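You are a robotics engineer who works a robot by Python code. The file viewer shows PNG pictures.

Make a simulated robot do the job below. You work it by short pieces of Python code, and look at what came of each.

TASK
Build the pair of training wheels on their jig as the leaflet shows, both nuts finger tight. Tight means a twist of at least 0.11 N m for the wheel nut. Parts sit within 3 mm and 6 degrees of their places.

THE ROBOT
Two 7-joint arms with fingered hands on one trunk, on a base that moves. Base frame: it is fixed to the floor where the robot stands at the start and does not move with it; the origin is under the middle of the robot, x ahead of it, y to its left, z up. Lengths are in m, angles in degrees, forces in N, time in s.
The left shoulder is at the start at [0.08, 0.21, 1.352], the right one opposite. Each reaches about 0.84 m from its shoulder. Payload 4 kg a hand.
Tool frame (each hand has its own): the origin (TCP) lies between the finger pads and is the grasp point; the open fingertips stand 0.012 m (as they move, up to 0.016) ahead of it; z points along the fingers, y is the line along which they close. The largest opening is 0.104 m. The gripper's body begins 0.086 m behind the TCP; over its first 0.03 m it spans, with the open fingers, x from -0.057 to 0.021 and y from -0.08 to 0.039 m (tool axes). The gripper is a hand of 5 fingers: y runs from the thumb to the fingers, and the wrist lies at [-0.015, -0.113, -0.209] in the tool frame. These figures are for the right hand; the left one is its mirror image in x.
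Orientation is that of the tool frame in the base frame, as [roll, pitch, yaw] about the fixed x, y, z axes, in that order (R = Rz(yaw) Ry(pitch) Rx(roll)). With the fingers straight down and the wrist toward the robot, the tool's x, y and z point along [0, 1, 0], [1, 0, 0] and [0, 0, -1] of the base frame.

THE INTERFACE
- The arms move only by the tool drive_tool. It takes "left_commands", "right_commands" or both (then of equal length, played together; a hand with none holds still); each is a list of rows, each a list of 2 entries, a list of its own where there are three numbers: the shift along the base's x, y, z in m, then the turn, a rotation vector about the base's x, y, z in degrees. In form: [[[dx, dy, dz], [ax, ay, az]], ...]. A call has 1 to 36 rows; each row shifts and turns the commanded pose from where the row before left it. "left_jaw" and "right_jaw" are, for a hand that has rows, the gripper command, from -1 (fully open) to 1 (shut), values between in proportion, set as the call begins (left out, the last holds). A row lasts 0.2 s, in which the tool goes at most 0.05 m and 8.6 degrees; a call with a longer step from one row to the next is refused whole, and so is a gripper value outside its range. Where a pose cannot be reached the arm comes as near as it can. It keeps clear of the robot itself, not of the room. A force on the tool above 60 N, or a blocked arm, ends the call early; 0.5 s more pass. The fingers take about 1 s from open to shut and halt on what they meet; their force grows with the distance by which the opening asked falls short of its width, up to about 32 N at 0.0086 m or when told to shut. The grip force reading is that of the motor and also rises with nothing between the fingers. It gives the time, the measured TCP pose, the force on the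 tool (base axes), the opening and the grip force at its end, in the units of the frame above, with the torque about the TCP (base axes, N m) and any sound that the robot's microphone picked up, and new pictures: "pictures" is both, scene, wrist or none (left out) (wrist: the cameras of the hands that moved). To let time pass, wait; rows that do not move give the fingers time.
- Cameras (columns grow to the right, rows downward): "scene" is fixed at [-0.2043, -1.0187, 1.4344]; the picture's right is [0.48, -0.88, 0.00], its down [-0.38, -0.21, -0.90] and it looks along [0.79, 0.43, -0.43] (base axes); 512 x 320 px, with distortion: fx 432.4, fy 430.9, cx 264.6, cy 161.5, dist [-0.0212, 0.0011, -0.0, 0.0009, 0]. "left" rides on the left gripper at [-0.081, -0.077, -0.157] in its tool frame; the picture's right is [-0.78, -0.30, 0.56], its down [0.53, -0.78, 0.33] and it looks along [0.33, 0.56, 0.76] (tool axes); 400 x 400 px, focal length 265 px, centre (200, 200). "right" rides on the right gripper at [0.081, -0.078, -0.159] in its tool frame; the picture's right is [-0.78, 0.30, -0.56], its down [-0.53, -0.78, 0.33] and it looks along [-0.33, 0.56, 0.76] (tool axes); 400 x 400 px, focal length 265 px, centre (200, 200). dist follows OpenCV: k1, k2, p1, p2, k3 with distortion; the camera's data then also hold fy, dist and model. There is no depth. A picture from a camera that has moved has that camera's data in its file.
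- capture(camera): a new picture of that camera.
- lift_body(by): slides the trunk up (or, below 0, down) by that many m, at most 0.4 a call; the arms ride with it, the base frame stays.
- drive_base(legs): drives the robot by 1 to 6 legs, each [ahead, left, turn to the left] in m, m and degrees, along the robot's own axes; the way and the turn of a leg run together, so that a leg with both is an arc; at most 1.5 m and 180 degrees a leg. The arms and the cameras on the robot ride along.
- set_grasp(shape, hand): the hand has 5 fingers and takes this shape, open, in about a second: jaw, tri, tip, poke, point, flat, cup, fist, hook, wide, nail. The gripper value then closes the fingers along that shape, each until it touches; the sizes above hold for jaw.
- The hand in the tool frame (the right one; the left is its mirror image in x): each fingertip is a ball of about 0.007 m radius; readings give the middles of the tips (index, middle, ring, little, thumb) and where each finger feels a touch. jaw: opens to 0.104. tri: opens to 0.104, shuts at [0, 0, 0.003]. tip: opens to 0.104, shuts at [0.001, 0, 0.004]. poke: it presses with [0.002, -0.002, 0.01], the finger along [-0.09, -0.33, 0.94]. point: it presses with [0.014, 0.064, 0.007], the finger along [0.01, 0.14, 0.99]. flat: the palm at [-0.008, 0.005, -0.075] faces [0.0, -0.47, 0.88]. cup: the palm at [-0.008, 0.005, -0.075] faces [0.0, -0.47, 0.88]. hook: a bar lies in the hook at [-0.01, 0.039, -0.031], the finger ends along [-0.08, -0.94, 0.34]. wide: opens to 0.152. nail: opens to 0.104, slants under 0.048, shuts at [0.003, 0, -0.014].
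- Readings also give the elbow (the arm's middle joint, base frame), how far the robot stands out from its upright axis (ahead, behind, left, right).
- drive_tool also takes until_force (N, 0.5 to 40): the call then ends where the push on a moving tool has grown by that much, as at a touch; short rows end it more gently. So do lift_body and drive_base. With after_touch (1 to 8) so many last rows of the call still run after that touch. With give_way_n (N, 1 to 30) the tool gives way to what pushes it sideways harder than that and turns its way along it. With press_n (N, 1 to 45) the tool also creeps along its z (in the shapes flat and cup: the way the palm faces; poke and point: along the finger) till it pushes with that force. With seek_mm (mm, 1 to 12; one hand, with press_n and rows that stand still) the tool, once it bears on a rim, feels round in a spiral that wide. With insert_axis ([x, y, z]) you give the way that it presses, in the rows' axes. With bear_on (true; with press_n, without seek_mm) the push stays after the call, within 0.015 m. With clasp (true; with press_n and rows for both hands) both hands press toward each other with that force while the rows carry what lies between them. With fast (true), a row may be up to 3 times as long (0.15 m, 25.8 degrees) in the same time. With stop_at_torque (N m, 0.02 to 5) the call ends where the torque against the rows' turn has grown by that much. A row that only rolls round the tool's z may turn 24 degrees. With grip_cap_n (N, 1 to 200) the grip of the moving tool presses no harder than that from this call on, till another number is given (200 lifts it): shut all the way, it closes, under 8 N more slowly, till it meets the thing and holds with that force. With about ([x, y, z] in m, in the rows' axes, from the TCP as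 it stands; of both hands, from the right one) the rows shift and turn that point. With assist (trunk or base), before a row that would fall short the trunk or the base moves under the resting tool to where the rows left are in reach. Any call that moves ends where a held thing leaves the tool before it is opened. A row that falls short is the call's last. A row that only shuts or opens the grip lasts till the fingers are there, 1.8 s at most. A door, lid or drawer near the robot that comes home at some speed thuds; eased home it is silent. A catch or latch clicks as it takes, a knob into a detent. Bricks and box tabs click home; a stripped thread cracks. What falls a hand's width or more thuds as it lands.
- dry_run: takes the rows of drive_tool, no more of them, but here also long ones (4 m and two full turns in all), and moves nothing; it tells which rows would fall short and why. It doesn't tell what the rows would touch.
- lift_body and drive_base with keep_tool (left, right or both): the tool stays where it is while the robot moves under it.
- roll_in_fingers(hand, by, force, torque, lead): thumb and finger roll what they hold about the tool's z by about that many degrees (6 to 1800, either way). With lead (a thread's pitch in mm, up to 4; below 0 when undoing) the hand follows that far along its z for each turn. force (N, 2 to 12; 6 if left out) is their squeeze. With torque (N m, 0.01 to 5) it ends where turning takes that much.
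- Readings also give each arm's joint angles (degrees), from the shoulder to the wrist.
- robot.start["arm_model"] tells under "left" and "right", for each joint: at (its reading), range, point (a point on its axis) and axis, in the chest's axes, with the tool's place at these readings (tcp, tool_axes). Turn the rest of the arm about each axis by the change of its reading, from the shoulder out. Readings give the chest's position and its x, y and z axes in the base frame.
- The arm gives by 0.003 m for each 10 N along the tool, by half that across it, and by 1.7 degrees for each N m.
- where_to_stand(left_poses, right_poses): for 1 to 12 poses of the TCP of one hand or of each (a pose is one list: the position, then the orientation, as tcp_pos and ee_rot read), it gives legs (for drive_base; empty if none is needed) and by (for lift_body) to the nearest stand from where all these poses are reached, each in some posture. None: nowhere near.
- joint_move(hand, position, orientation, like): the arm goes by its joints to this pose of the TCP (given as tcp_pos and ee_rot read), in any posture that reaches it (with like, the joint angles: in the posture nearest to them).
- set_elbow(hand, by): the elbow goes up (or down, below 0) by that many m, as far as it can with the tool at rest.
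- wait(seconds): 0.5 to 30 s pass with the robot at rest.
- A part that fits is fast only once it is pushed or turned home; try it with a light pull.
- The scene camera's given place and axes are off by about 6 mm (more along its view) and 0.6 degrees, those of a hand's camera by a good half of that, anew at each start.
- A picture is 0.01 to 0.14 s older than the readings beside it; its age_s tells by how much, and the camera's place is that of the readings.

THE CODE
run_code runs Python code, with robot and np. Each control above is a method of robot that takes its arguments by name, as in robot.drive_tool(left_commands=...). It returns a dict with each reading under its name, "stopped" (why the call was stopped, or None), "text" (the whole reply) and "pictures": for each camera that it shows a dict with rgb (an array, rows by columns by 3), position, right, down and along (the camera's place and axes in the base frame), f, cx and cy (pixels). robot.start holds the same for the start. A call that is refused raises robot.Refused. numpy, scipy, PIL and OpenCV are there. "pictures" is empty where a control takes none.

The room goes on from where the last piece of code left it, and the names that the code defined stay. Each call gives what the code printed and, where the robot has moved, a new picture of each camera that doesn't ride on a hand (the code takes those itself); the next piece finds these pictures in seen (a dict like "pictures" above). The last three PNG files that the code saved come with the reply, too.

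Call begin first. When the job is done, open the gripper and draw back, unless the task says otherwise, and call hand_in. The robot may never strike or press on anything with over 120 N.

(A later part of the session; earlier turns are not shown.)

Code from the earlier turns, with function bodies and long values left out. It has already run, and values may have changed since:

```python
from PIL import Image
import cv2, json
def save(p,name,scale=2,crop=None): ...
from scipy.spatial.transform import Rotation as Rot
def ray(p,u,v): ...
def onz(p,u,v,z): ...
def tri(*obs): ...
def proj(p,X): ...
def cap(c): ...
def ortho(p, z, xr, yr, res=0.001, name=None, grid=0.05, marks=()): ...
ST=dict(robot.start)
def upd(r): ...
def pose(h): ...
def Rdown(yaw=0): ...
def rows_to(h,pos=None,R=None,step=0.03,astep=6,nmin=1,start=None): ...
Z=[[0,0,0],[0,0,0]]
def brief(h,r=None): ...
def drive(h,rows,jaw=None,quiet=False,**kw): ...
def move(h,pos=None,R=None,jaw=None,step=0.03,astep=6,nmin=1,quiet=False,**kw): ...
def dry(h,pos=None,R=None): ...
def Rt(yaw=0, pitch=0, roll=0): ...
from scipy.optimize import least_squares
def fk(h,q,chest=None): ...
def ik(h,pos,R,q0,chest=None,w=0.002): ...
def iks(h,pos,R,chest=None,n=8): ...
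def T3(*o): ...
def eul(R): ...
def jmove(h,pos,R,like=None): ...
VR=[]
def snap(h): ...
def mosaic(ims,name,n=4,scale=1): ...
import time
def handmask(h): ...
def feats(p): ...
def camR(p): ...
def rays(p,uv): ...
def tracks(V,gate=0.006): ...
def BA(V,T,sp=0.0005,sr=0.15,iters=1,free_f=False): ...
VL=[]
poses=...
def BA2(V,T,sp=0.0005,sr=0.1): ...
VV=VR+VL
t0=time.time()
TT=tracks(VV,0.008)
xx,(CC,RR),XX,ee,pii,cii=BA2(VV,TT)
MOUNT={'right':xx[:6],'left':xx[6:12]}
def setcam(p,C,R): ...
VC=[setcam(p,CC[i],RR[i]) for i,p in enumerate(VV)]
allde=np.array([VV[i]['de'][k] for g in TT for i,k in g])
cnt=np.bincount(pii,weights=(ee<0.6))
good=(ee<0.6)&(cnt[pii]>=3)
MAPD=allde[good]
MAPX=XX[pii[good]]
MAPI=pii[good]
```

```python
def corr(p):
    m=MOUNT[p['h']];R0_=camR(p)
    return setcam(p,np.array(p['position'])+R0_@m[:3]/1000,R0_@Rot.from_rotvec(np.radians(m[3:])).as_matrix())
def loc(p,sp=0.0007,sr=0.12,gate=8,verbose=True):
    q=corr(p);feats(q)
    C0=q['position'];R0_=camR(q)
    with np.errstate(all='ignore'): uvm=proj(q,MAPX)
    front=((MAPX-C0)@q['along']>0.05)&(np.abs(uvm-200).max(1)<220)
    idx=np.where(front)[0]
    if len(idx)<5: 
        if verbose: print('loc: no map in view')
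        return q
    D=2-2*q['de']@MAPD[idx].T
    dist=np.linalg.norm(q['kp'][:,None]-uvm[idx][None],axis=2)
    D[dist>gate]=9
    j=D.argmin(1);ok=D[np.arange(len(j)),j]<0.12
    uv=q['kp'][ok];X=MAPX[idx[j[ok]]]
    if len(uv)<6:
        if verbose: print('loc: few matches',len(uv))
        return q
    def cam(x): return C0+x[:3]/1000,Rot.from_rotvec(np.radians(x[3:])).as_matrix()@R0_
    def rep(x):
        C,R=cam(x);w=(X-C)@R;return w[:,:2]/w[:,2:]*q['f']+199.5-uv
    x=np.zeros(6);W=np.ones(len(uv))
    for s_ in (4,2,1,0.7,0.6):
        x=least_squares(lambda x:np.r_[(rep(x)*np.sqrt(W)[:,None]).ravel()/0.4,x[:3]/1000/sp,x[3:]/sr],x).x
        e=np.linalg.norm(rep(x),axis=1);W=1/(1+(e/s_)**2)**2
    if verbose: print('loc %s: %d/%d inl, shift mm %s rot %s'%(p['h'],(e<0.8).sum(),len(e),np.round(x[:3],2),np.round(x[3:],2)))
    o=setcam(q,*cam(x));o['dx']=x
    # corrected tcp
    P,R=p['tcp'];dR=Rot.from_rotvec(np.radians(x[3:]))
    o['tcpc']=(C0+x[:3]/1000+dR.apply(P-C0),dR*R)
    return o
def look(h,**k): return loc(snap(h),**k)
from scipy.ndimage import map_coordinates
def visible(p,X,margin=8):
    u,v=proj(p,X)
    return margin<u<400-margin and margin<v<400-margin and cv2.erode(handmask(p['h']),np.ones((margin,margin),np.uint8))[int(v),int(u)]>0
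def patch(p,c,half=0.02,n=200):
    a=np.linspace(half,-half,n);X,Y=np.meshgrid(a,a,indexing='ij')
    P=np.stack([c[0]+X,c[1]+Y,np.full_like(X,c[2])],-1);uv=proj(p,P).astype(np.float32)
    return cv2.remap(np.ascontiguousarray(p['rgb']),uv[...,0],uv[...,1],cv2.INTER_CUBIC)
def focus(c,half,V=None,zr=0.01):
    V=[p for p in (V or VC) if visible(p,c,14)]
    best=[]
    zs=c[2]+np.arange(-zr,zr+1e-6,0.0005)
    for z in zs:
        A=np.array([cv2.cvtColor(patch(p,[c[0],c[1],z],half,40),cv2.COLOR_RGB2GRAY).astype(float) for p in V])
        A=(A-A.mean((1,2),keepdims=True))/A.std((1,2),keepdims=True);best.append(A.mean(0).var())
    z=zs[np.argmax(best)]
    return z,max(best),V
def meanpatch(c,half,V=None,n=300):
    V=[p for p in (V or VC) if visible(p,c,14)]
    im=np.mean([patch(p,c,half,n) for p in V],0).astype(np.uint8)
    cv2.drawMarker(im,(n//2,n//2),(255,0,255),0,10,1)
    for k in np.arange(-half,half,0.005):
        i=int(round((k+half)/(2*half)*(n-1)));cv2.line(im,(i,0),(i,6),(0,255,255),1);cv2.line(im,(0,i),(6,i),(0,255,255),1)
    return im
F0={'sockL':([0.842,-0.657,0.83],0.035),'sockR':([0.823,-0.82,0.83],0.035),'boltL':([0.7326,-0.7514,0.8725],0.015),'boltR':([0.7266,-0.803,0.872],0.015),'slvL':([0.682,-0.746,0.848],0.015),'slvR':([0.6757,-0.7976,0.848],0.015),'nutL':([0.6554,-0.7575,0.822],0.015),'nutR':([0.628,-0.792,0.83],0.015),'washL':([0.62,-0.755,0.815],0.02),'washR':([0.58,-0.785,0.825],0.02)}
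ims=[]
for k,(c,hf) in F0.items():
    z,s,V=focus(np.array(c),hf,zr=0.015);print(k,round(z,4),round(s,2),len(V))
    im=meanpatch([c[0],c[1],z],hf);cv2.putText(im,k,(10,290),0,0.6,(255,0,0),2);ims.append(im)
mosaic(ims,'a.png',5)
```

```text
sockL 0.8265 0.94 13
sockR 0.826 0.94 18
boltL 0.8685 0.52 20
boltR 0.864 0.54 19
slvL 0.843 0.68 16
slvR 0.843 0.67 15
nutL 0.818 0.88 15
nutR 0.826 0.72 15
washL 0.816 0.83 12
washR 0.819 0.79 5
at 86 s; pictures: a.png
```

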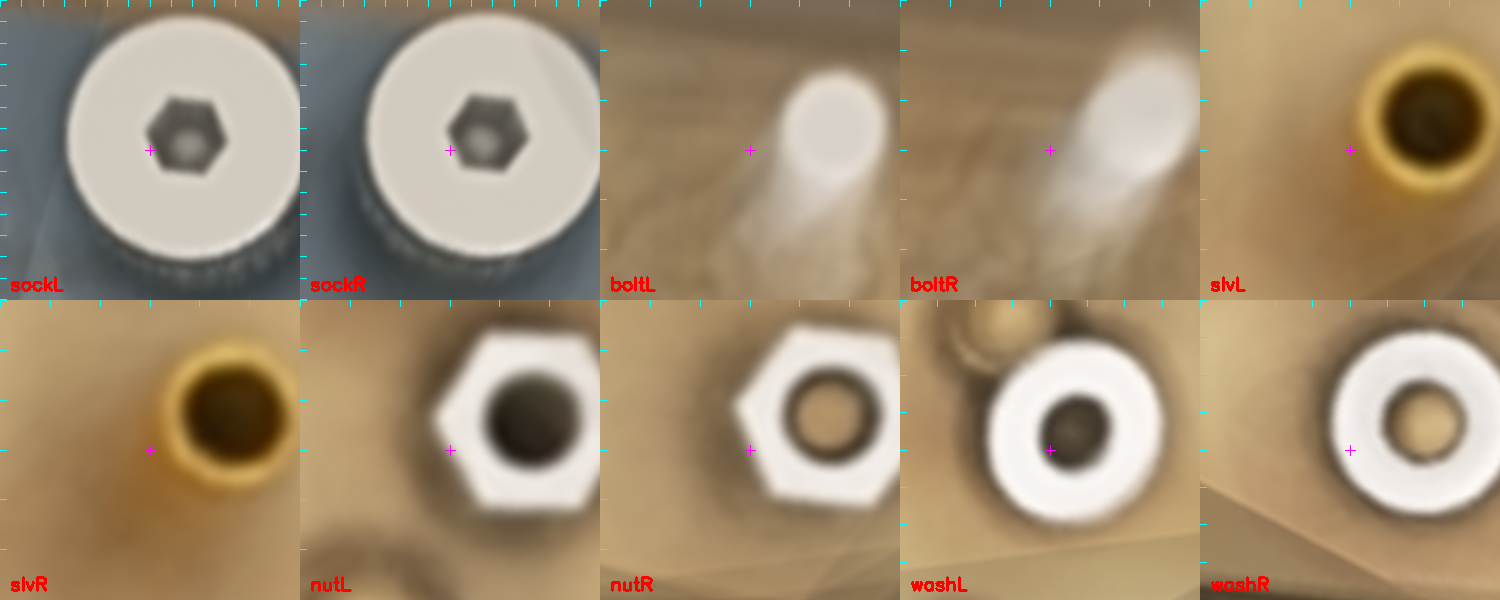

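```python
from scipy.optimize import minimize
def gray(p):
    if 'g' not in p: p['g']=cv2.GaussianBlur(p['rgb'].astype(np.float32).mean(2),(0,0),0.5)
    return p['g']
def fitcirc(c,r,sign=1,V=None,tilt=False,fixz=False,arc=None,ch=None,d=0.0005):
    V=[p for p in (V or VC) if visible(p,c,10)]
    th=np.linspace(*(arc or (0,2*np.pi)),48,endpoint=False);U=np.c_[np.cos(th),np.sin(th),0*th]
    G=[gray(p) if ch is None else cv2.GaussianBlur(p['rgb'].astype(np.float32)@np.array(ch,np.float32),(0,0),0.5) for p in V]
    def cost(x):
        C=np.array(c)+x[:3]*[1,1,0 if fixz else 1]/1000;rr=r+x[3]/1000
        Uu=Rot.from_rotvec([x[4]/20,x[5]/20,0]).apply(U) if tilt else U
        s=0
        for p,g in zip(V,G):
            a=proj(p,C+(rr-d)*Uu);b=proj(p,C+(rr+d)*Uu)
            df=sign*(map_coordinates(g,a.T[::-1],order=1)-map_coordinates(g,b.T[::-1],order=1))
            s+=np.mean(np.tanh(df/60))
        return -s/len(V)
    n=6 if tilt else 4
    s=minimize(cost,np.zeros(n),method='Nelder-Mead',options=dict(initial_simplex=np.vstack([np.zeros(n),np.eye(n)*0.7]),xatol=0.02,fatol=1e-4,maxfev=900))
    x=s.x;C=np.array(c)+x[:3]*[1,1,0 if fixz else 1]/1000
    print('circle',C,'dia %.1f'%(2*(r*1000+x[3])),'score %.2f'%-s.fun,len(V),('normal',Rot.from_rotvec([x[4]/20,x[5]/20,0]).apply([0,0,1])) if tilt else '')
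    return C
def px2(k,u,v,z):
    c,hf=F0[k];s=2*hf/299;return [c[0]+(149.5-v)*s,c[1]+(149.5-u)*s,z]
OB={}
OB['sockL']=fitcirc(px2('sockL',187,136,0.8265),0.028)
OB['sockR']=fitcirc(px2('sockR',188,134,0.826),0.028)
OB['boltL']=fitcirc(px2('boltL',234,123,0.8685),0.005)
OB['boltR']=fitcirc([0.7295,-0.8115,0.8685],0.005)
OB['slvL']=fitcirc(px2('slvL',233,118,0.843),0.0053,-1)
OB['slvR']=fitcirc(px2('slvR',234,114,0.843),0.0053,-1)
OB['nutL']=fitcirc(px2('nutL',233,119,0.818),0.005,-1)
OB['nutR']=fitcirc(px2('nutR',232,115,0.826),0.005,-1)
OB['washL']=fitcirc(px2('washL',175,131,0.816),0.012,tilt=True)
OB['washR']=fitcirc(px2('washR',224,122,0.819),0.012,tilt=True)
print(np.linalg.norm(OB['sockL']-OB['sockR']),np.degrees(np.arctan2(*(OB['sockL']-OB['sockR'])[:2])))
ims=[]
for k in ['boltL','boltR']:
    for z in [0.808,0.811,0.814,0.817]:
        im=meanpatch([*OB[k][:2],z],0.02);cv2.putText(im,k+str(z),(10,290),0,0.6,(255,0,0),2);ims.append(im)
mosaic(ims,'a.png',4)
for c,hf in [([0.72,-0.728,0.808],0.01),([0.575,-0.81,0.808],0.015),([0.83,-0.74,0.808],0.03),([0.745,-0.69,0.796],0.03),([0.589,-0.742,0.815],0.012)]:
    print(c,focus(np.array(c),hf,zr=0.015)[:2])
```

```text
circle [ 0.8448 -0.6658  0.8265] dia 56.4 score 0.59 14 
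circle [ 0.8263 -0.8286  0.8263] dia 56.4 score 0.57 18 
circle [ 0.7346 -0.7597  0.8694] dia 10.5 score 0.47 21 
circle [ 0.7285 -0.8113  0.869 ] dia 11.0 score 0.43 18 
circle [ 0.6849 -0.7542  0.8439] dia 10.1 score 0.70 17 
circle [ 0.6791 -0.8059  0.8437] dia 10.2 score 0.67 16 
circle [ 0.6583 -0.7657  0.8184] dia 9.7 score 0.85 16 
circle [ 0.6314 -0.8001  0.8264] dia 10.0 score 0.85 16 
circle [ 0.6224 -0.7584  0.8156] dia 24.1 score 0.78 13 ('normal', array([-0.2655, -0.1792,  0.9473]))
circle [ 0.5837 -0.7948  0.8192] dia 24.1 score 0.78 7 ('normal', array([0.0119, 0.05  , 0.9987]))
0.16378322606971468 6.50350118741732
[0.72, -0.728, 0.808] (np.float64(0.808), np.float64(0.9832854795578627))
[0.575, -0.81, 0.808] (np.float64(0.8180000000000001), np.float64(0.7841514665992255))
[0.83, -0.74, 0.808] (np.float64(0.81), np.float64(0.8600563367842774))
[0.745, -0.69, 0.796] (np.float64(0.801), np.float64(0.8323597593229891))
[0.589, -0.742, 0.815] (np.float64(0.817), np.float64(0.6673566046573312))
at 86 s; pictures: a.png
```

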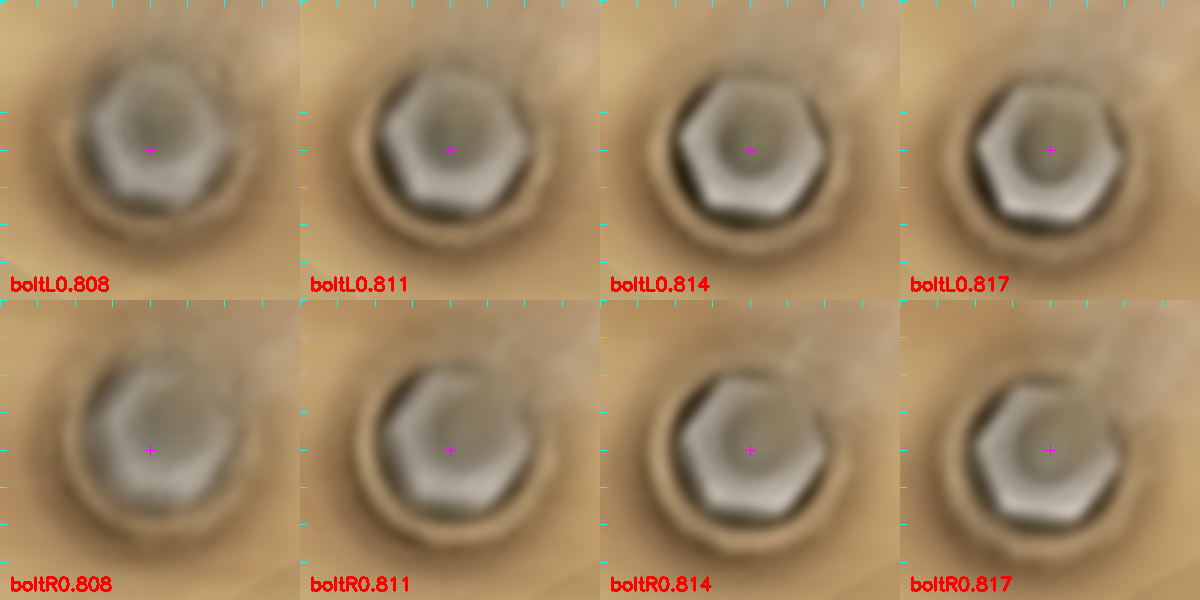

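```python
TY=-6.5
move('left',[0.66,-0.60,0.97],Rt(-30),quiet=True)
move('right',[0.72,-0.85,0.96],Rt(0),quiet=True)
ims=[];ims2=[]
def shape(h,s):
    r=upd(robot.set_grasp(shape=s,hand=h));return r
def jawv(w,wmax=0.104): return 1-2*w/wmax
for s in ['tri','tip','nail']:
    shape('right',s)
    for w in [0.03,0.01]:
        drive('right',[Z]*3,jaw=jawv(w),quiet=True)
        print(s,w,ST['right_opening'],ST['right_fingertips'])
    ims.append(cap('right'));ims2.append(cap('left'))
mosaic(ims+ims2,'a.png',3,1.3)
```

```text
tri 0.03 0.0289 [[0.0089, 0.0217, 0.0041], [-0.0092, 0.0216, 0.0047], [-0.0245, -0.0076, -0.0551], [-0.0365, -0.0081, -0.0627], [-0.0003, -0.0225, 0.0031]]
tri 0.01 0.0101 [[0.0086, 0.0117, 0.0047], [-0.0087, 0.0122, 0.0037], [-0.0253, -0.0084, -0.0545], [-0.0365, -0.0081, -0.0627], [-0.0005, -0.0123, 0.003]]
tip 0.03 0.031 [[0.0001, 0.0223, 0.0035], [-0.0088, -0.0041, -0.0471], [-0.0244, -0.0071, -0.0549], [-0.037, -0.0082, -0.0614], [0.0, -0.0226, 0.0033]]
tip 0.01 0.0068 [[0.0013, 0.0115, 0.004], [-0.0088, -0.0041, -0.0471], [-0.0244, -0.0071, -0.0549], [-0.0355, -0.0079, -0.0614], [0.0006, -0.0124, 0.0028]]
nail 0.03 0.0302 [[0.0017, 0.0224, -0.0133], [-0.0092, -0.0037, -0.0479], [-0.0244, -0.0071, -0.0549], [-0.0369, -0.0076, -0.0606], [0.0015, -0.0232, -0.0149]]
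nail 0.01 0.0093 [[0.0032, 0.0122, -0.0135], [-0.0085, -0.0045, -0.0465], [-0.0244, -0.0071, -0.0549], [-0.0359, -0.0081, -0.0617], [0.0029, -0.0135, -0.015]]
at 103 s; pictures: scene, a.png
```

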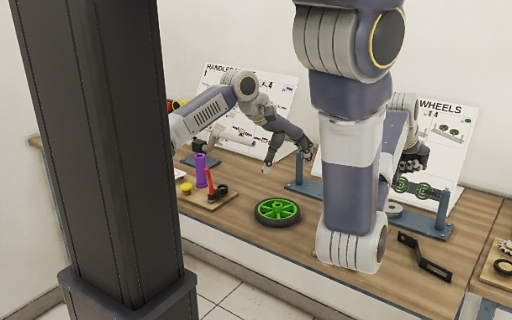

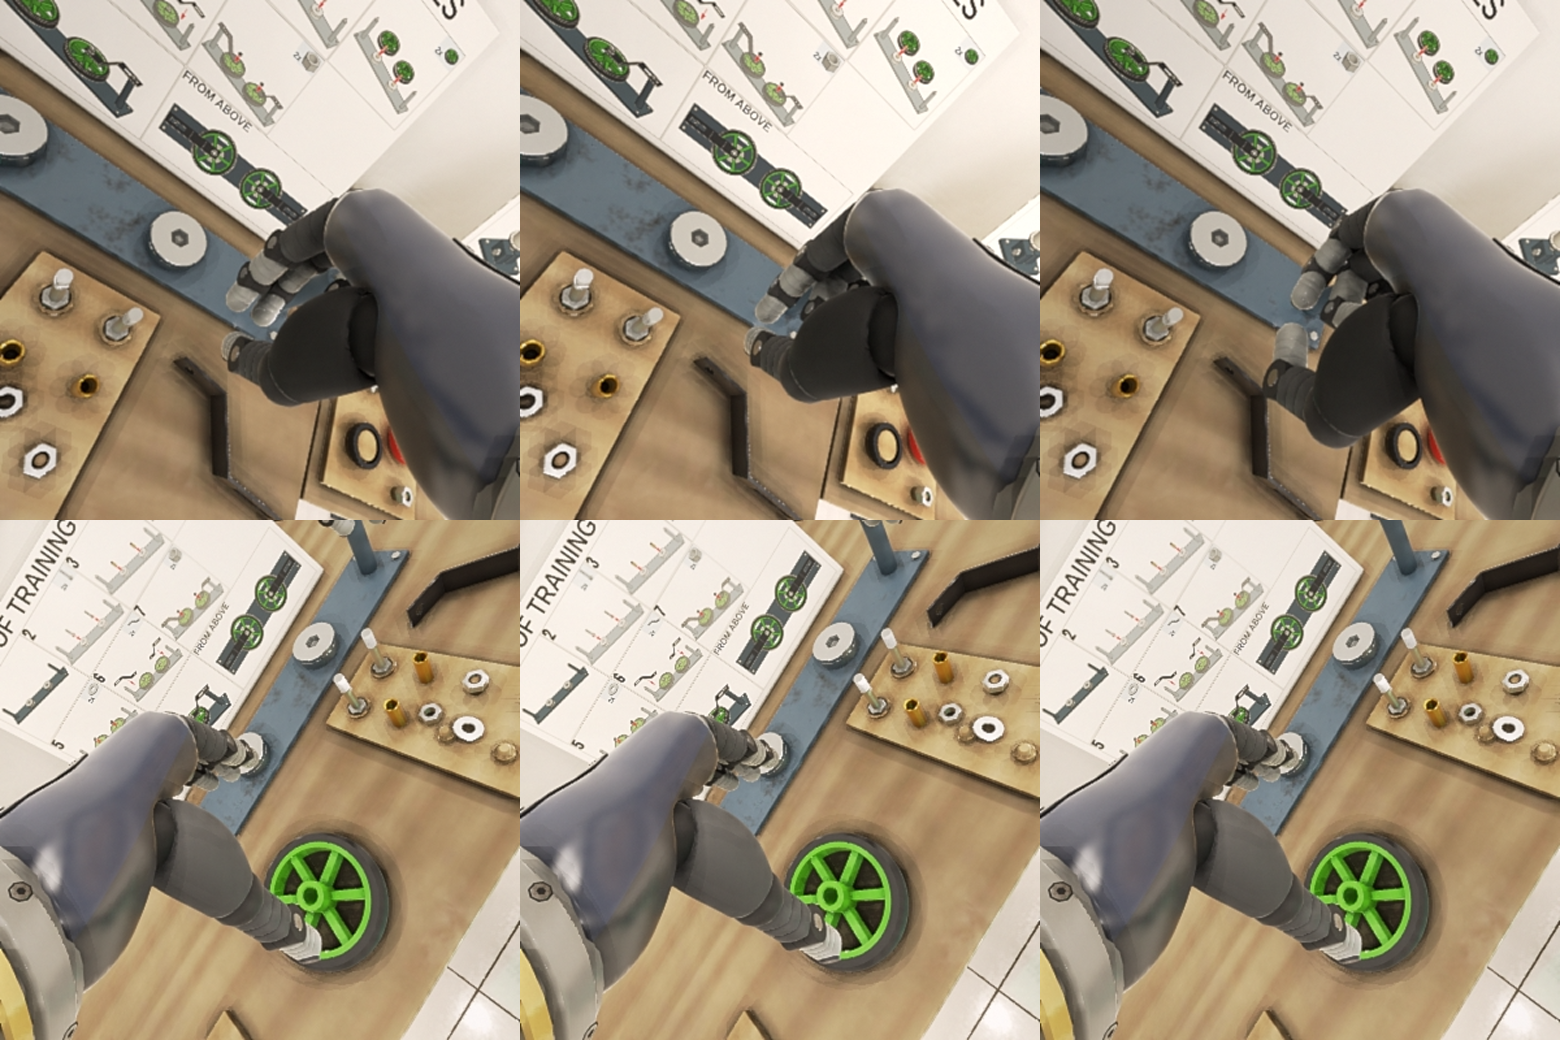

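```python
r=upd(robot.lift_body(by=-0.06,keep_tool='both'));brief('right',r);brief('left')
shape('right','tip');drive('right',[Z]*2,jaw=jawv(0.004),quiet=True)
EX=Rt(0).as_matrix()[:,0];EY=Rt(0).as_matrix()[:,1]  # EX: along jig to the left, EY: away from robot
P=OB['sockR']+0.019*EX
move('right',[P[0],P[1],0.90],Rt(0),quiet=True)
move('right',[P[0],P[1],0.85],Rt(0),step=0.015)
p=look('right');print(p['tcpc'][0])
r=drive('right',[[[0,0,-0.001],[0,0,0]]]*20,until_force=2)
print(ST['right_fingertips'])
print(r['text'])
p=look('right');print(p['tcpc'][0]);save(p,'a.png',2)
pl=look('left');save(pl,'b.png',2)
```

```text
right t=104.1 pos [ 0.7198 -0.8508  0.9613] rot [-179.6, -0.4, 83.5] F [-0.1, 0.3, -0.2] M [-0.01, -0.04, -0.02] open 0.0098 grip 0.1
left t=104.1 pos [ 0.6574 -0.5988  0.9703] rot [-179.9, 0.1, 53.0] F [0.6, 0.4, -0.6] M [0.03, 0.01, 0.01] open 0.1036 grip 0.0
right t=114.5 pos [ 0.8277 -0.8107  0.8497] rot [179.9, 0.2, 83.5] F [-0.5, 0.8, 0.5] M [0.01, 0.0, -0.01] open 0.0056 grip 0.1
   > right joints allow a turn about the tool's z of: [90.0, -90.0]
loc right: 100/133 inl, shift mm [-0.3   0.5  -0.54] rot [0.04 0.02 0.  ]
[ 0.8273 -0.8101  0.8491]
right t=117.9 pos [ 0.8278 -0.8101  0.839 ] rot [179.9, 0.2, 83.5] F [-0.7, -0.4, 0.3] M [-0.02, -0.02, 0.0] open 0.0055 grip 0.1 STOP: stopped in row 15 (right hand): the force on the tool changed by as much as was asked; the commanded pose now lies on the row's line, as far along as the tool got
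   > right joints allow a turn about the tool's z of: [80.0, -90.0]
   > stopped in row 15 (right hand): the force on the tool changed by as much as was asked; the commanded pose now lies on the row's line, as far along as the tool got
[[0.0005, 0.0095, 0.0036], [-0.0085, -0.0045, -0.0465], [-0.0251, -0.0064, -0.0544], [-0.0359, -0.0081, -0.0617], [-0.0007, -0.0103, 0.0035]]
t: 117.9
left_tcp_pos: [0.6595, -0.5988, 0.9698]
left_ee_rot: [-179.9, 0.2, 53.0]
left_ft_force: [0.5, 0.0, 0.4]
left_moment: [0.02, -0.01, 0.01]
left_opening: 0.1036
left_finger_force: 0.0
left_shape: jaw
left_fingertips: [[-0.0061, 0.0572, 0.0032], [0.0117, 0.059, 0.0037], [0.0282, 0.0607, -0.001], [0.0428, 0.057, -0.0193], [0.0002, -0.0589, 0.0021]]
left_joint angles: [44.5, 15.0, -65.8, 116.9, 17.3, -85.1, -1.5]
left_elbow: [0.3813, -0.3729, 1.005]
right_tcp_pos: [0.8278, -0.8101, 0.839]
right_ee_rot: [179.9, 0.2, 83.5]
right_ft_force: [-0.7, -0.4, 0.3]
right_moment: [-0.02, -0.02, 0.0]
right_opening: 0.0055
right_finger_force: 0.1
right_shape: tip
right_fingertips: [[0.0005, 0.0095, 0.0036], [-0.0085, -0.0045, -0.0465], [-0.0251, -0.0064, -0.0544], [-0.0359, -0.0081, -0.0617], [-0.0007, -0.0103, 0.0035]]
right_joint angles: [4.4, 29.2, -25.3, 64.1, -1.8, -56.0, 23.0]
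right_elbow: [0.4193, -0.882, 1.0276]
right joints allow a turn about the tool's z of: [80.0, -90.0]
trunk travel left (down, up): [-0.671, 0.169]
robot x, y, heading: [0.2382, -0.6297, -5.7]
stands out: [0.651, 0.27, 0.335, 0.291]
chest position: [0.2385, -0.6317, 1.2959]
chest axes: [[0.9948, -0.1018, -0.0023], [0.1018, 0.9948, -0.0001], [0.0023, -0.0002, 1.0]]
stopped in row 15 (right hand): the force on the tool changed by as much as was asked; the commanded pose now lies on the row's line, as far along as the tool got
loc right: 86/108 inl, shift mm [-0.19  1.12  0.25] rot [ 0.01 -0.07  0.09]
[ 0.8279 -0.8088  0.8393]
loc left: 200/236 inl, shift mm [-0.21 -0.11 -0.92] rot [0.02 0.07 0.01]
at 118 s; pictures: scene, a.png, b.png
```

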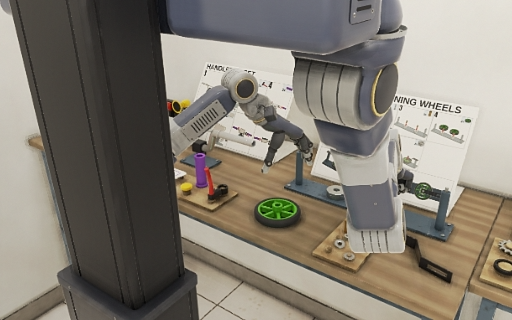

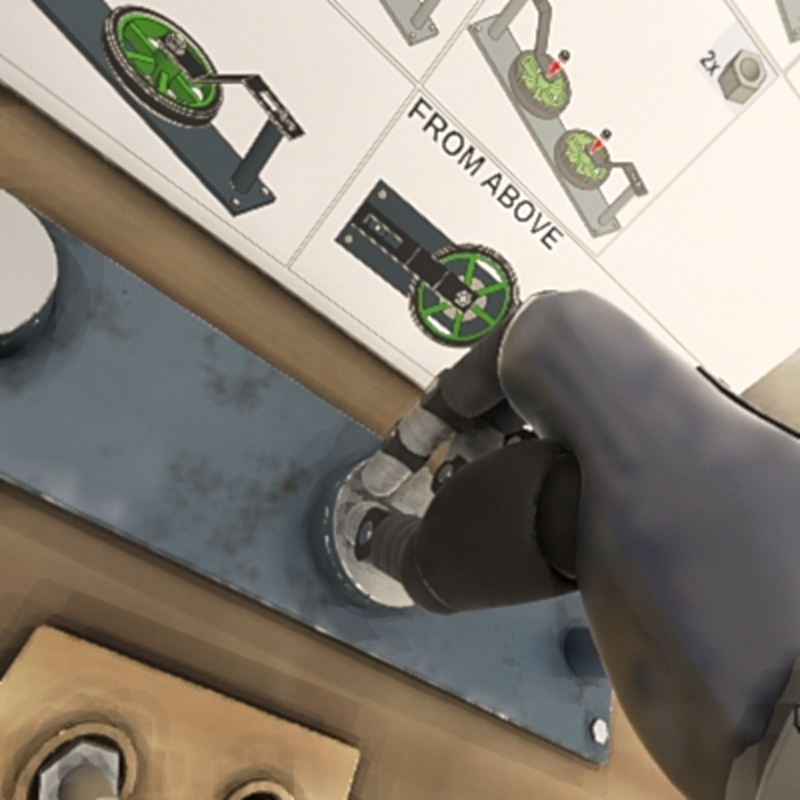

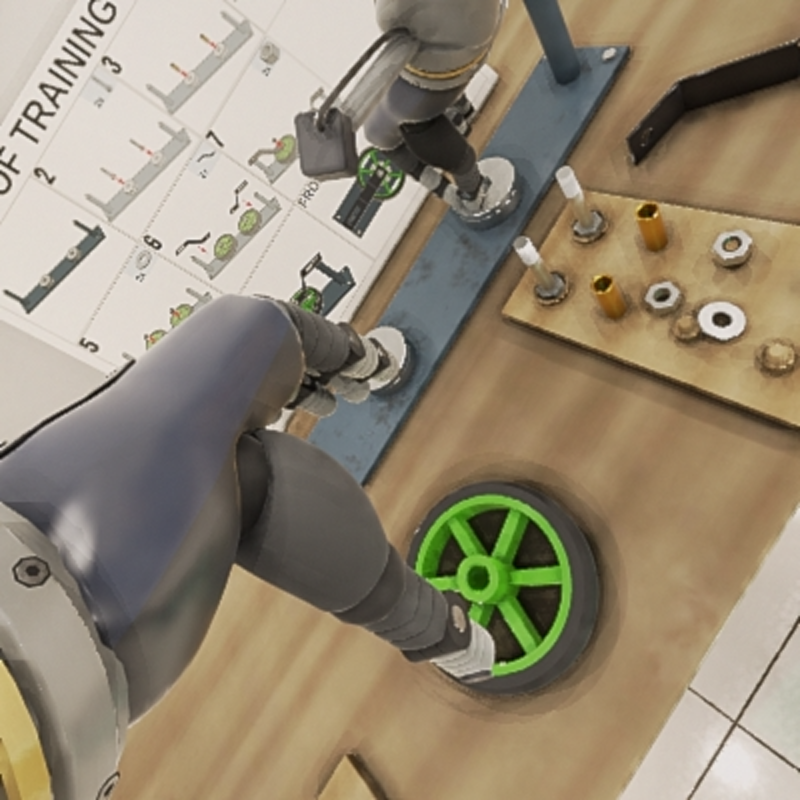

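```python
def dz(h,d,n=1,hold=3,**kw): return drive(h,[[[0,0,d/n],[0,0,0]]]*n+[Z]*hold,**kw)
for i in range(4):
    r=dz('right',-0.0005,quiet=True);print(ST['right_tcp_pos'],ST['right_ft_force'],[l for l in r['text'].split('\n') if 'touch' in l or 'mean' in l],ST['right_fingertips'][0],ST['right_fingertips'][4])
dz('right',0.08,4,0)
```

```text
[0.8297, -0.8107, 0.8386] [-1.0, -0.6, 2.4] ['left_mean force: [0.17, -0.2, 0.12]', 'right_mean force: [0.16, -0.15, 1.51]', 'right_touch: [[0.0028, 0.0102, 0.013], -, -, -, -]'] [0.0014, 0.008, 0.0055] [-0.0007, -0.0103, 0.0035]
[0.8278, -0.809, 0.8372] [0.0, 0.4, 1.0] ['left_mean force: [0.07, 0.24, -0.09]', 'right_mean force: [-0.33, 0.21, 1.75]'] [0.0023, 0.005, 0.0028] [-0.0001, -0.0051, 0.0025]
[0.8284, -0.8111, 0.8382] [-1.1, -0.5, 3.4] ['left_mean force: [0.33, -0.39, 0.13]', 'right_mean force: [0.18, 0.25, 2.25]', 'right_touch: [[0.0029, 0.0121, 0.012], -, -, -, -]'] [0.0009, 0.0078, 0.0042] [0.0002, -0.01, 0.0029]
[0.8281, -0.811, 0.8381] [-1.2, 0.5, 3.7] ['left_mean force: [-0.07, 0.04, -0.05]', 'right_mean force: [-0.37, 0.42, 2.81]', 'right_touch: [[0.0035, 0.011, 0.0122], -, -, -, [0.002, -0.0131, 0.0125]]'] [0.0002, 0.0093, 0.0037] [0.0002, -0.01, 0.0029]
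right t=123.5 pos [ 0.8297 -0.8114  0.9186] rot [179.9, 0.2, 83.5] F [-0.4, -0.5, -0.6] M [0.0, -0.02, 0.01] open 0.0034 grip 0.1
   > right joints allow a turn about the tool's z of: [100.0, -100.0]
at 123 s; pictures: scene
```

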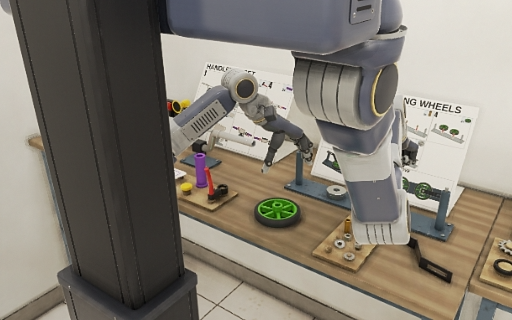

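```python
def goto(h,P,R=None,step=0.03,tol=0.0004,it=3,pre=True,verbose=True,**kw):
    P=np.array(P,float)
    if pre:
        r=move(h,P,R,step=step,quiet=True,**kw)
        if r.get('stopped'): return look(h)
    for i in range(it+1):
        p=look(h,verbose=False)
        Pc,Rc=p.get('tcpc',p['tcp'])
        e=P-Pc;rv=(R*Rc.inv()).as_rotvec(degrees=True) if R is not None else np.zeros(3)
        if (np.abs(e).max()<tol and np.linalg.norm(rv)<0.4) or i==it: break
        r=drive(h,rows_to(h,P,R,start=(Pc,Rc),step=0.01)+[Z],quiet=True)
        if r.get('stopped'): break
    if verbose: print('goto',h,Pc,'err mm',np.round(e*1000,1),np.round(rv,1),'loc' if 'tcpc' in p else 'NOLOC',np.round(p.get('dx',np.zeros(6))[:3],1))
    return p
def ring(im,p,c,r,scale,crop=(0,0),col=(255,0,255),n=None):
    th=np.linspace(0,2*np.pi,37);U=np.c_[np.cos(th),np.sin(th),0*th]
    if n is not None: U=n.apply(U)
    uv=(proj(p,np.array(c)+r*U)-crop[:2]+0.5)*scale-0.5
    cv2.polylines(im,[np.round(uv*8).astype(np.int32)],True,col,1,cv2.LINE_AA,3)
def zoom(p,c,half=50,scale=6,rings=(),name=None):
    u,v=np.round(proj(p,c)).astype(int) if len(c)==3 else c
    H,W=p['rgb'].shape[:2]
    u=int(np.clip(u,half,W-half));v=int(np.clip(v,half,H-half))
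    im=cv2.resize(np.ascontiguousarray(p['rgb'][v-half:v+half,u-half:u+half]),None,fx=scale,fy=scale,interpolation=cv2.INTER_CUBIC)
    for rg in rings: ring(im,p,rg[0],rg[1],scale,np.array([u-half,v-half]),*rg[2:])
    cv2.putText(im,'%d,%d x%g'%(u-half,v-half,scale),(4,14),0,0.5,(255,0,0),1)
    if name: Image.fromarray(im).save(name)
    return im
def hcat(ims,name): Image.fromarray(np.hstack(ims)).save(name)
shape('right','tri');drive('right',[Z]*2,jaw=jawv(0.032),quiet=True)
B=OB['boltL']-0.0015*EY
p=goto('right',[B[0],B[1],0.90],Rt(0))
p=goto('right',[B[0],B[1],0.862],Rt(0),step=0.01)
pl=look('left')
hcat([zoom(p,OB['boltL'],60,6),zoom(pl,OB['boltL'],60,6)],'a.png');pb0=p
```

```text
goto right [ 0.7327 -0.7595  0.8999] err mm [ 0.4 -0.1  0.1] [-0.1  0.1  0.3] loc [ 0.6 -0.8  0.6]
goto right [ 0.7316 -0.7587  0.8627] err mm [ 1.5 -0.8 -0.7] [-0. -0.  0.] loc [ 0.1 -0.3  0.8]
loc left: 234/265 inl, shift mm [-0.09  0.38 -0.99] rot [-0.    0.07 -0.04]
at 132 s; pictures: scene, a.png
```

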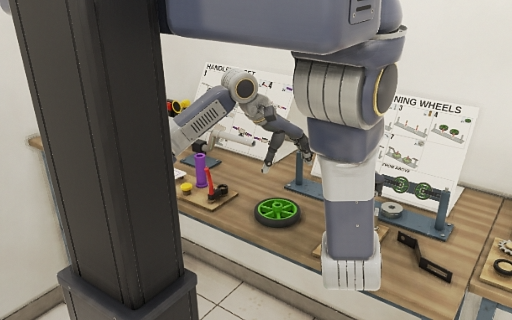

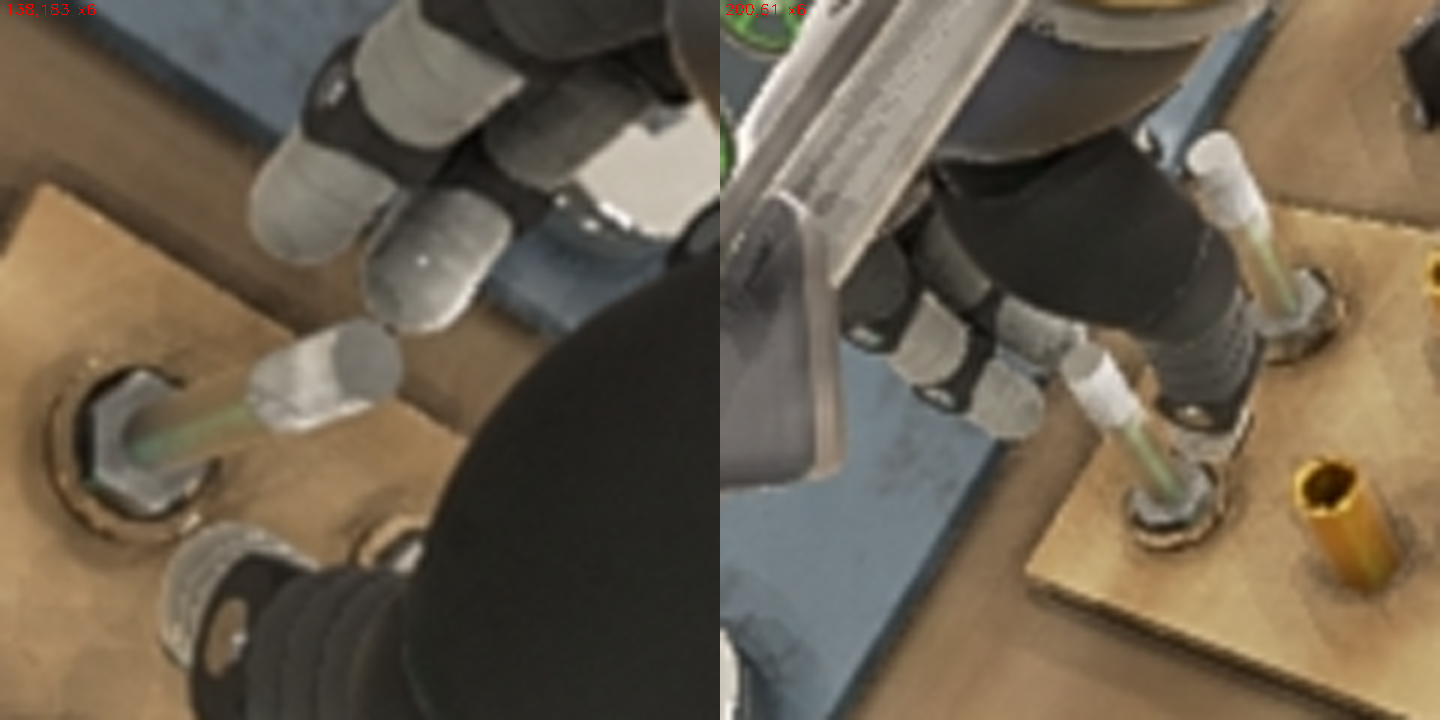

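```python
def rep_(h='right'):
    p=look(h,verbose=False,sp=0.0015,sr=0.2);Pc,Rc=p['tcpc'];print('read',np.round((pose(h)[0]-[B[0],B[1],0.862])*1000,1),'loc',np.round((Pc-[B[0],B[1],0.862])*1000,2),np.round((Rc*Rt(0).inv()).as_rotvec(degrees=True),2));return p
rep_();rep_()
for d in [(0,0,0),(0,0,0),(0.001,0,0),(0.001,0,0),(0,0,0),(0,-0.001,0),(0,0,0),(-0.001,0,0),(0,0,-0.001),(0,0,0)]:
    drive('right',[[list(d),[0,0,0]],Z],quiet=True);print(d,end=' ');rep_()
```

```text
read [-1.7  1.2 -0.1] loc [-1.49  0.92  0.91] [ 0.04  0.08 -0.07]
read [-1.7  1.2 -0.1] loc [-1.47  0.93  0.91] [ 0.01  0.08 -0.07]
(0, 0, 0) read [-1.7  1.2 -0.2] loc [-1.56  1.18  0.74] [ 0.03  0.13 -0.08]
(0, 0, 0) read [-1.7  1.1 -0.2] loc [-1.66  1.1   0.83] [ 0.01  0.13 -0.08]
(0.001, 0, 0) read [0.  2.1 0.9] loc [0.36 2.25 2.08] [0.03 0.02 0.05]
(0.001, 0, 0) read [1.7 2.  0.6] loc [2.56 2.28 0.83] [-0.02  0.17 -0.07]
(0, 0, 0) read [1.8 1.9 0.6] loc [2.63 2.36 0.65] [-0.06  0.03 -0.04]
(0, -0.001, 0) read [0.1 0.7 0.2] loc [-0.47  1.49 -0.09] [ 0.02  0.18 -0.04]
(0, 0, 0) read [0.2 0.7 0.2] loc [-0.17  1.2  -0.07] [-0.    0.09 -0.07]
(-0.001, 0, 0) read [-0.1  1.1  0.1] loc [-0.26  0.83  1.08] [-0.01  0.19 -0.1 ]
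(0, 0, -0.001) read [-0.3  0.7 -0.7] loc [ 0.62  1.4  -0.16] [0.02 0.14 0.05]
(0, 0, 0) read [-0.3  0.9 -0.8] loc [ 0.51  1.79 -0.45] [0.07 0.11 0.09]
at 138 s; pictures: scene
```

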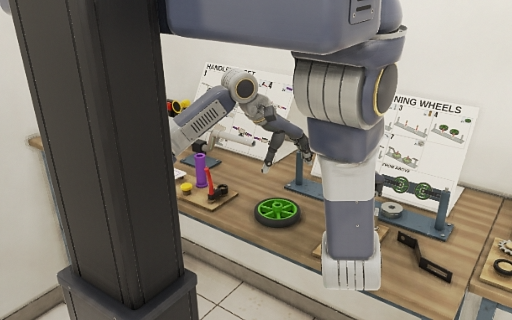

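```python
def shiftpx(p0,p1,u,v,h=14):
    a=gray(p0)[v-h:v+h,u-h:u+h];b=gray(p1)[v-h-8:v+h+8,u-h-8:u+h+8]
    a=cv2.resize(a,None,fx=6,fy=6,interpolation=cv2.INTER_CUBIC);b=cv2.resize(b,None,fx=6,fy=6,interpolation=cv2.INTER_CUBIC)
    m=cv2.matchTemplate(b,a,cv2.TM_CCOEFF_NORMED);_,_,_,l=cv2.minMaxLoc(m);return np.array(l)/6-8
p0=rep_();H0=np.array([*OB['boltL'][:2],0.815]);u,v=np.round(proj(p0,H0)).astype(int)
for d in [(0,-0.001,0),(0,0,0.0005),(0,0,-0.0005),(0.0002,0,0),(-0.0002,0,0),(0.0002,0,0),(-0.0002,0,0),(0,0.0002,0),(0,-0.0002,0)]:
    drive('right',[[list(d),[0,0,0]],Z],quiet=True);print(d,end=' ');p=rep_()
    print('    px meas',shiftpx(p0,p,u,v).round(1),'loc pred',(proj(p,H0)-proj(p0,H0)).round(1),ST['right_joint angles'],ST['chest position'])
```

```text
read [-0.3  0.9 -0.8] loc [ 0.54  1.79 -0.45] [0.07 0.12 0.09]
(0, -0.001, 0) read [-0.1  0.5 -2.1] loc [-0.11  0.63 -0.49] [ 0.    0.14 -0.07]
    px meas [-1.  -0.2] loc pred [-1.  -0.2] [1.6, 13.3, -27.2, 88.1, -11.0, -67.0, 28.9] [0.2369, -0.6325, 1.2962]
(0, 0, 0.0005) read [ 0.   0.1 -1.6] loc [-0.04  0.04  0.04] [-0.03  0.13 -0.05]
    px meas [-1.5 -0.3] loc pred [-1.7 -0.2] [1.7, 13.3, -27.2, 88.2, -10.9, -67.0, 28.8] [0.2369, -0.6325, 1.2962]
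(0, 0, -0.0005) read [ 0.   0.2 -1.6] loc [-0.03  0.28  0.1 ] [-0.05  0.16 -0.07]
    px meas [-1.5 -0.2] loc pred [-1.6 -0.1] [1.7, 13.3, -27.2, 88.2, -10.9, -67.0, 28.8] [0.2369, -0.6325, 1.2962]
(0.0002, 0, 0) read [ 0.   0.2 -1.6] loc [-0.06  0.2   0.02] [-0.02  0.13 -0.05]
    px meas [-1.5 -0.2] loc pred [-1.6 -0.2] [1.7, 13.3, -27.2, 88.2, -10.9, -67.0, 28.8] [0.2369, -0.6325, 1.2962]
(-0.0002, 0, 0) read [ 0.5 -1.9 -1.5] loc [ 1.1  -1.62 -0.74] [ 0.01  0.03 -0.1 ]
    px meas [-2.3 -0.2] loc pred [-2.4 -0.3] [1.8, 13.3, -27.2, 88.2, -10.9, -67.0, 28.6] [0.2369, -0.6325, 1.2962]
(0.0002, 0, 0) read [ 0.5 -2.  -1.7] loc [ 1.07 -1.94 -1.31] [-0.    0.17 -0.11]
    px meas [-2.3 -0.5] loc pred [-2.4 -0.6] [1.8, 13.3, -27.1, 88.2, -10.9, -66.9, 28.6] [0.2369, -0.6325, 1.2962]
(-0.0002, 0, 0) read [ 0.5 -1.9 -1.7] loc [ 1.11 -1.86 -1.3 ] [ 0.    0.16 -0.11]
    px meas [-2.2 -0.3] loc pred [-2.3 -0.7] [1.8, 13.3, -27.1, 88.2, -10.9, -66.9, 28.6] [0.2369, -0.6325, 1.2962]
(0, 0.0002, 0) read [-0.6 -1.4 -1.7] loc [-1.31 -1.91 -0.17] [-0.06  0.03  0.01]
    px meas [-2.  -0.7] loc pred [-2.1 -0.7] [1.7, 13.2, -27.2, 88.1, -10.9, -66.9, 28.7] [0.2369, -0.6325, 1.2962]
(0, -0.0002, 0) read [-1.4 -1.2 -0.4] loc [-2.2  -0.51 -0.83] [-0.02  0.25  0.03]
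    px meas [-0.7 -0.2] loc pred [-0.7 -0. ] [1.6, 13.3, -27.2, 88.1, -10.9, -67.0, 28.8] [0.2369, -0.6325, 1.2962]
at 143 s; pictures: scene
```

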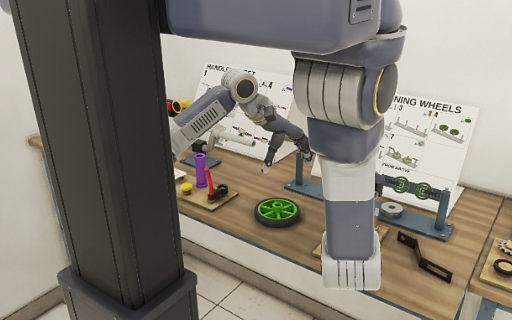

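```python
def settle(h,P,R=None,tol=(0.0006,0.0006,0.001),it=8,off=None,verbose=True,g0=0.6):
    # off: point in tool frame to bring to P
    P=np.array(P,float);log=[]
    for i in range(it+1):
        p=look(h,verbose=False,sp=0.001,sr=0.15)
        Pc,Rc=p.get('tcpc',p['tcp'])
        Q=Pc if off is None else Pc+Rc.apply(off)
        e=P-Q;rv=(R*Rc.inv()).as_rotvec(degrees=True) if R is not None else np.zeros(3)
        log.append(np.round(e*1000,1).tolist())
        if (np.all(np.abs(e)<tol) and np.linalg.norm(rv)<0.6) or i==it: break
        g=1.0 if np.linalg.norm(e)>0.003 else max(0.25,g0/(1+0.5*i))
        gr=1.0 if np.linalg.norm(rv)>0.6 else 0.3
        d=e*g
        if off is not None: d=d-np.cross(np.radians(rv*gr),Rc.apply(off))
        rows=rows_to(h,Pc+d+[0,0,0.001],Rot.from_rotvec(rv*gr,degrees=True)*Rc,start=(Pc,Rc),step=0.01,astep=4)+[[[0,0,-0.001],[0,0,0]],Z]
        r=drive(h,rows,quiet=True)
        if r.get('stopped'): break
    if verbose: print('settle',h,Pc,np.round(rv,1),'loc' if 'tcpc' in p else 'NOLOC',log)
    return p
pb0=settle('right',[B[0],B[1],0.862],Rt(0))
r=drive('right',[Z]*6,jaw=1,grip_cap_n=7);print(ST['right_fingertips'])
p=look('right');pl=look('left')
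hcat([zoom(pb0,OB['boltL'],60,4),zoom(p,OB['boltL'],60,4),zoom(pl,OB['boltL'],60,4)],'a.png');pb1=p
```

```text
settle right [ 0.7332 -0.7596  0.861 ] [-0.   0.1  0.1] loc [[2.1, 0.4, 0.9], [-1.9, 1.4, -0.2], [-0.7, -1.1, -0.9], [-1.0, 1.7, 0.4], [-2.6, -0.9, 0.9], [0.9, -1.1, -0.1], [0.6, -1.0, 0.2], [0.3, -0.6, -0.0], [-0.1, -0.0, 1.0]]
right t=151.9 pos [ 0.7326 -0.7593  0.8602] rot [179.9, -0.1, 83.4] F [0.1, 0.0, 0.4] M [0.05, -0.01, -0.02] open 0.0000 grip 5.0
   > left_mean force: [-0.02, 0.08, 0.08]
   > right_mean force: [-0.08, 0.18, 0.04]
   > right_touch: [[0.0039, 0.0018, 0.0038], [-0.0051, 0.0044, 0.004], -, -, [-0.0007, -0.003, 0.0035]]
   > right joints allow a turn about the tool's z of: [50.0, -170.0]
[[0.009, 0.0038, 0.0044], [-0.0078, 0.0089, 0.0045], [-0.0252, -0.0073, -0.0623], [-0.0359, -0.0073, -0.0679], [0.0002, -0.0091, 0.0032]]
loc right: 191/224 inl, shift mm [ 0.57 -0.54  0.32] rot [-0.01  0.01 -0.04]
loc left: 250/275 inl, shift mm [-0.11  0.15 -0.91] rot [ 0.    0.07 -0.02]
at 152 s; pictures: scene, a.png
```

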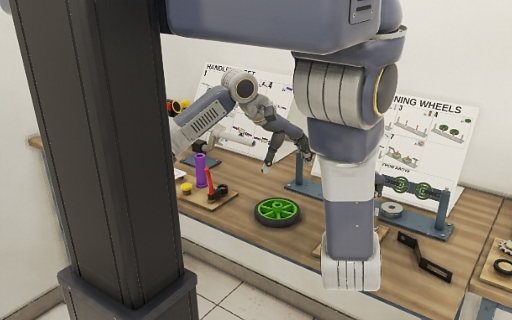

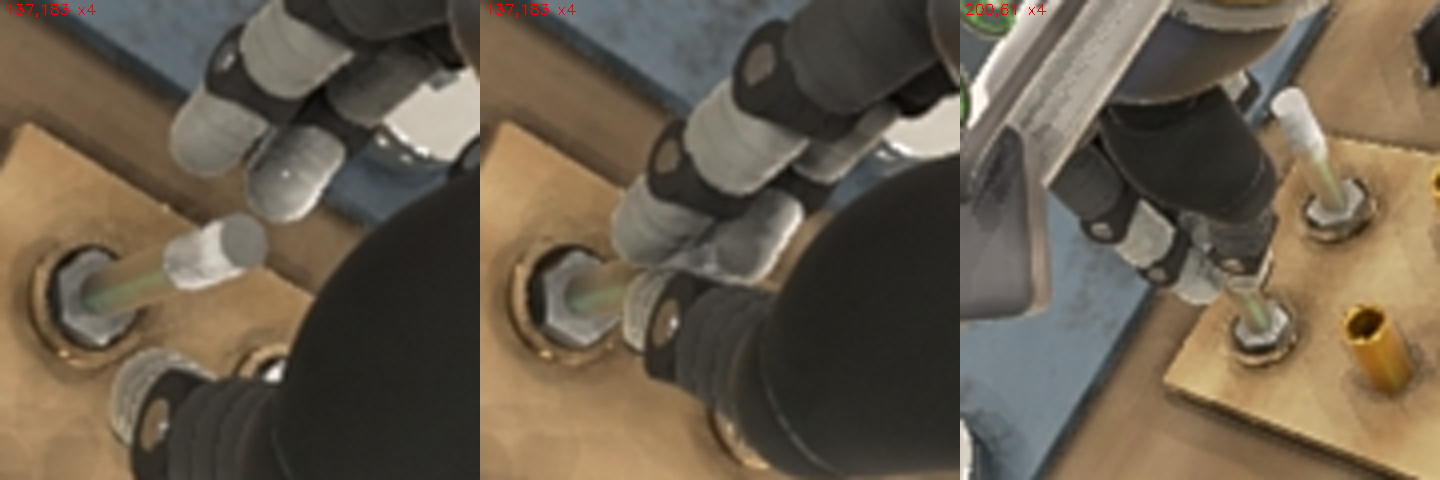

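```python
def intool(p,X):
    P,R=p.get('tcpc',p['tcp']);return R.inv().apply(np.array(X)-P)
def fromtool(p,x):
    P,R=p.get('tcpc',p['tcp']);return P+R.apply(x)
hb=intool(pb1,[*OB['boltL'][:2],0.8155]);print('head in tool',hb)
dz('right',0.012,4,0,quiet=True);dz('right',0.028,3,1)
p=look('right');pl=look('left')
Hd=fromtool(p,hb);print(Hd)
hcat([zoom(pb1,[*OB['boltL'][:2],0.8155],30,8,[([*OB['boltL'][:2],0.8155],0.0098)]),zoom(p,Hd,30,8,[(Hd,0.0098)]),zoom(pl,Hd,30,8,[(Hd,0.0098)])],'a.png')
```

```text
head in tool [0.0003 0.0014 0.045 ]
right t=154.2 pos [ 0.732  -0.7621  0.9021] rot [179.9, -0.1, 83.4] F [-0.1, -0.4, -0.2] M [0.01, 0.0, 0.02] open 0.0000 grip 4.8
   > right_touch: [[0.004, 0.002, 0.0046], [-0.0047, 0.0049, 0.0035], -, -, [-0.0005, -0.0028, 0.0032]]
   > right joints allow a turn about the tool's z of: [150.0, -190.0]
loc right: 235/263 inl, shift mm [ 0.92  0.55 -0.88] rot [-0.01 -0.05  0.02]
loc left: 159/191 inl, shift mm [-0.03  0.27 -1.03] rot [ 0.    0.06 -0.04]
[ 0.7346 -0.7614  0.8563]
at 154 s; pictures: scene, a.png
```

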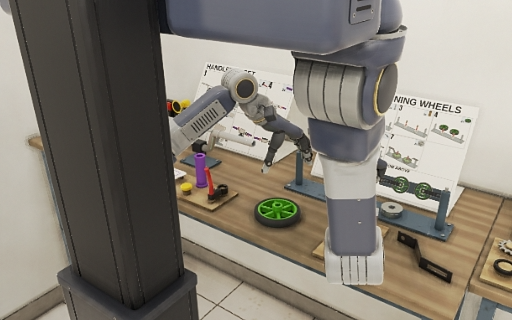

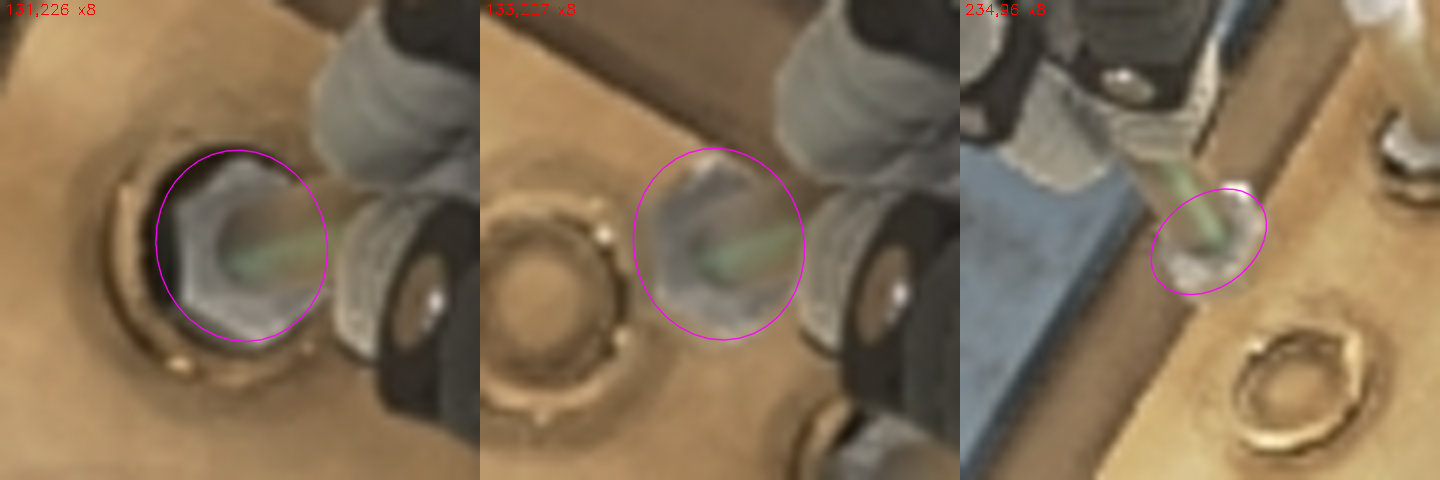

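```python
move('left',[0.68,-0.44,0.98],Rt(-30),quiet=True)
def hexa(im,p,c,af,ang,scale,crop,col=(0,255,255)):
    th=np.radians(ang+np.arange(7)*60);U=np.c_[np.cos(th),np.sin(th),0*th]
    uv=(proj(p,np.array(c)+af/np.sqrt(3)*U)-crop+0.5)*scale-0.5
    cv2.polylines(im,[np.round(uv*8).astype(np.int32)],True,col,1,cv2.LINE_AA,3)
def zoomh(p,c,half,scale,hexes=(),rings=()):
    im=zoom(p,c,half,scale,rings);u,v=np.round(proj(p,c)).astype(int);u=np.clip(u,half,400-half);v=np.clip(v,half,400-half)
    for hx in hexes: hexa(im,p,hx[0],hx[1],hx[2],scale,np.array([u-half,v-half]),*hx[3:])
    return im
S=OB['sockL']
move('right',S+[0,0,0.035]-Rt(0).apply(hb),Rt(0),quiet=True)
p=settle('right',S+[0,0,0.0075+0.004],Rt(0),off=hb,it=2)
pl=look('left');Hd=fromtool(p,hb)
hcat([zoomh(q,Hd,30,8) for q in [p]]+[zoomh(q,Hd,30,8,[(Hd,0.017,83.5),(S,0.018,83.5,(255,0,0))]) for q in [p,pl]],'a.png')
```

```text
settle right [ 0.8444 -0.6655  0.8846] [-0.1  0.1  0. ] loc [[2.0, -1.7, -22.1], [-1.9, 1.2, 0.9], [-1.1, -0.5, -1.6]]
loc left: 86/105 inl, shift mm [ 0.11 -1.02 -0.48] rot [-0.01  0.11 -0.11]
at 161 s; pictures: scene, a.png
```

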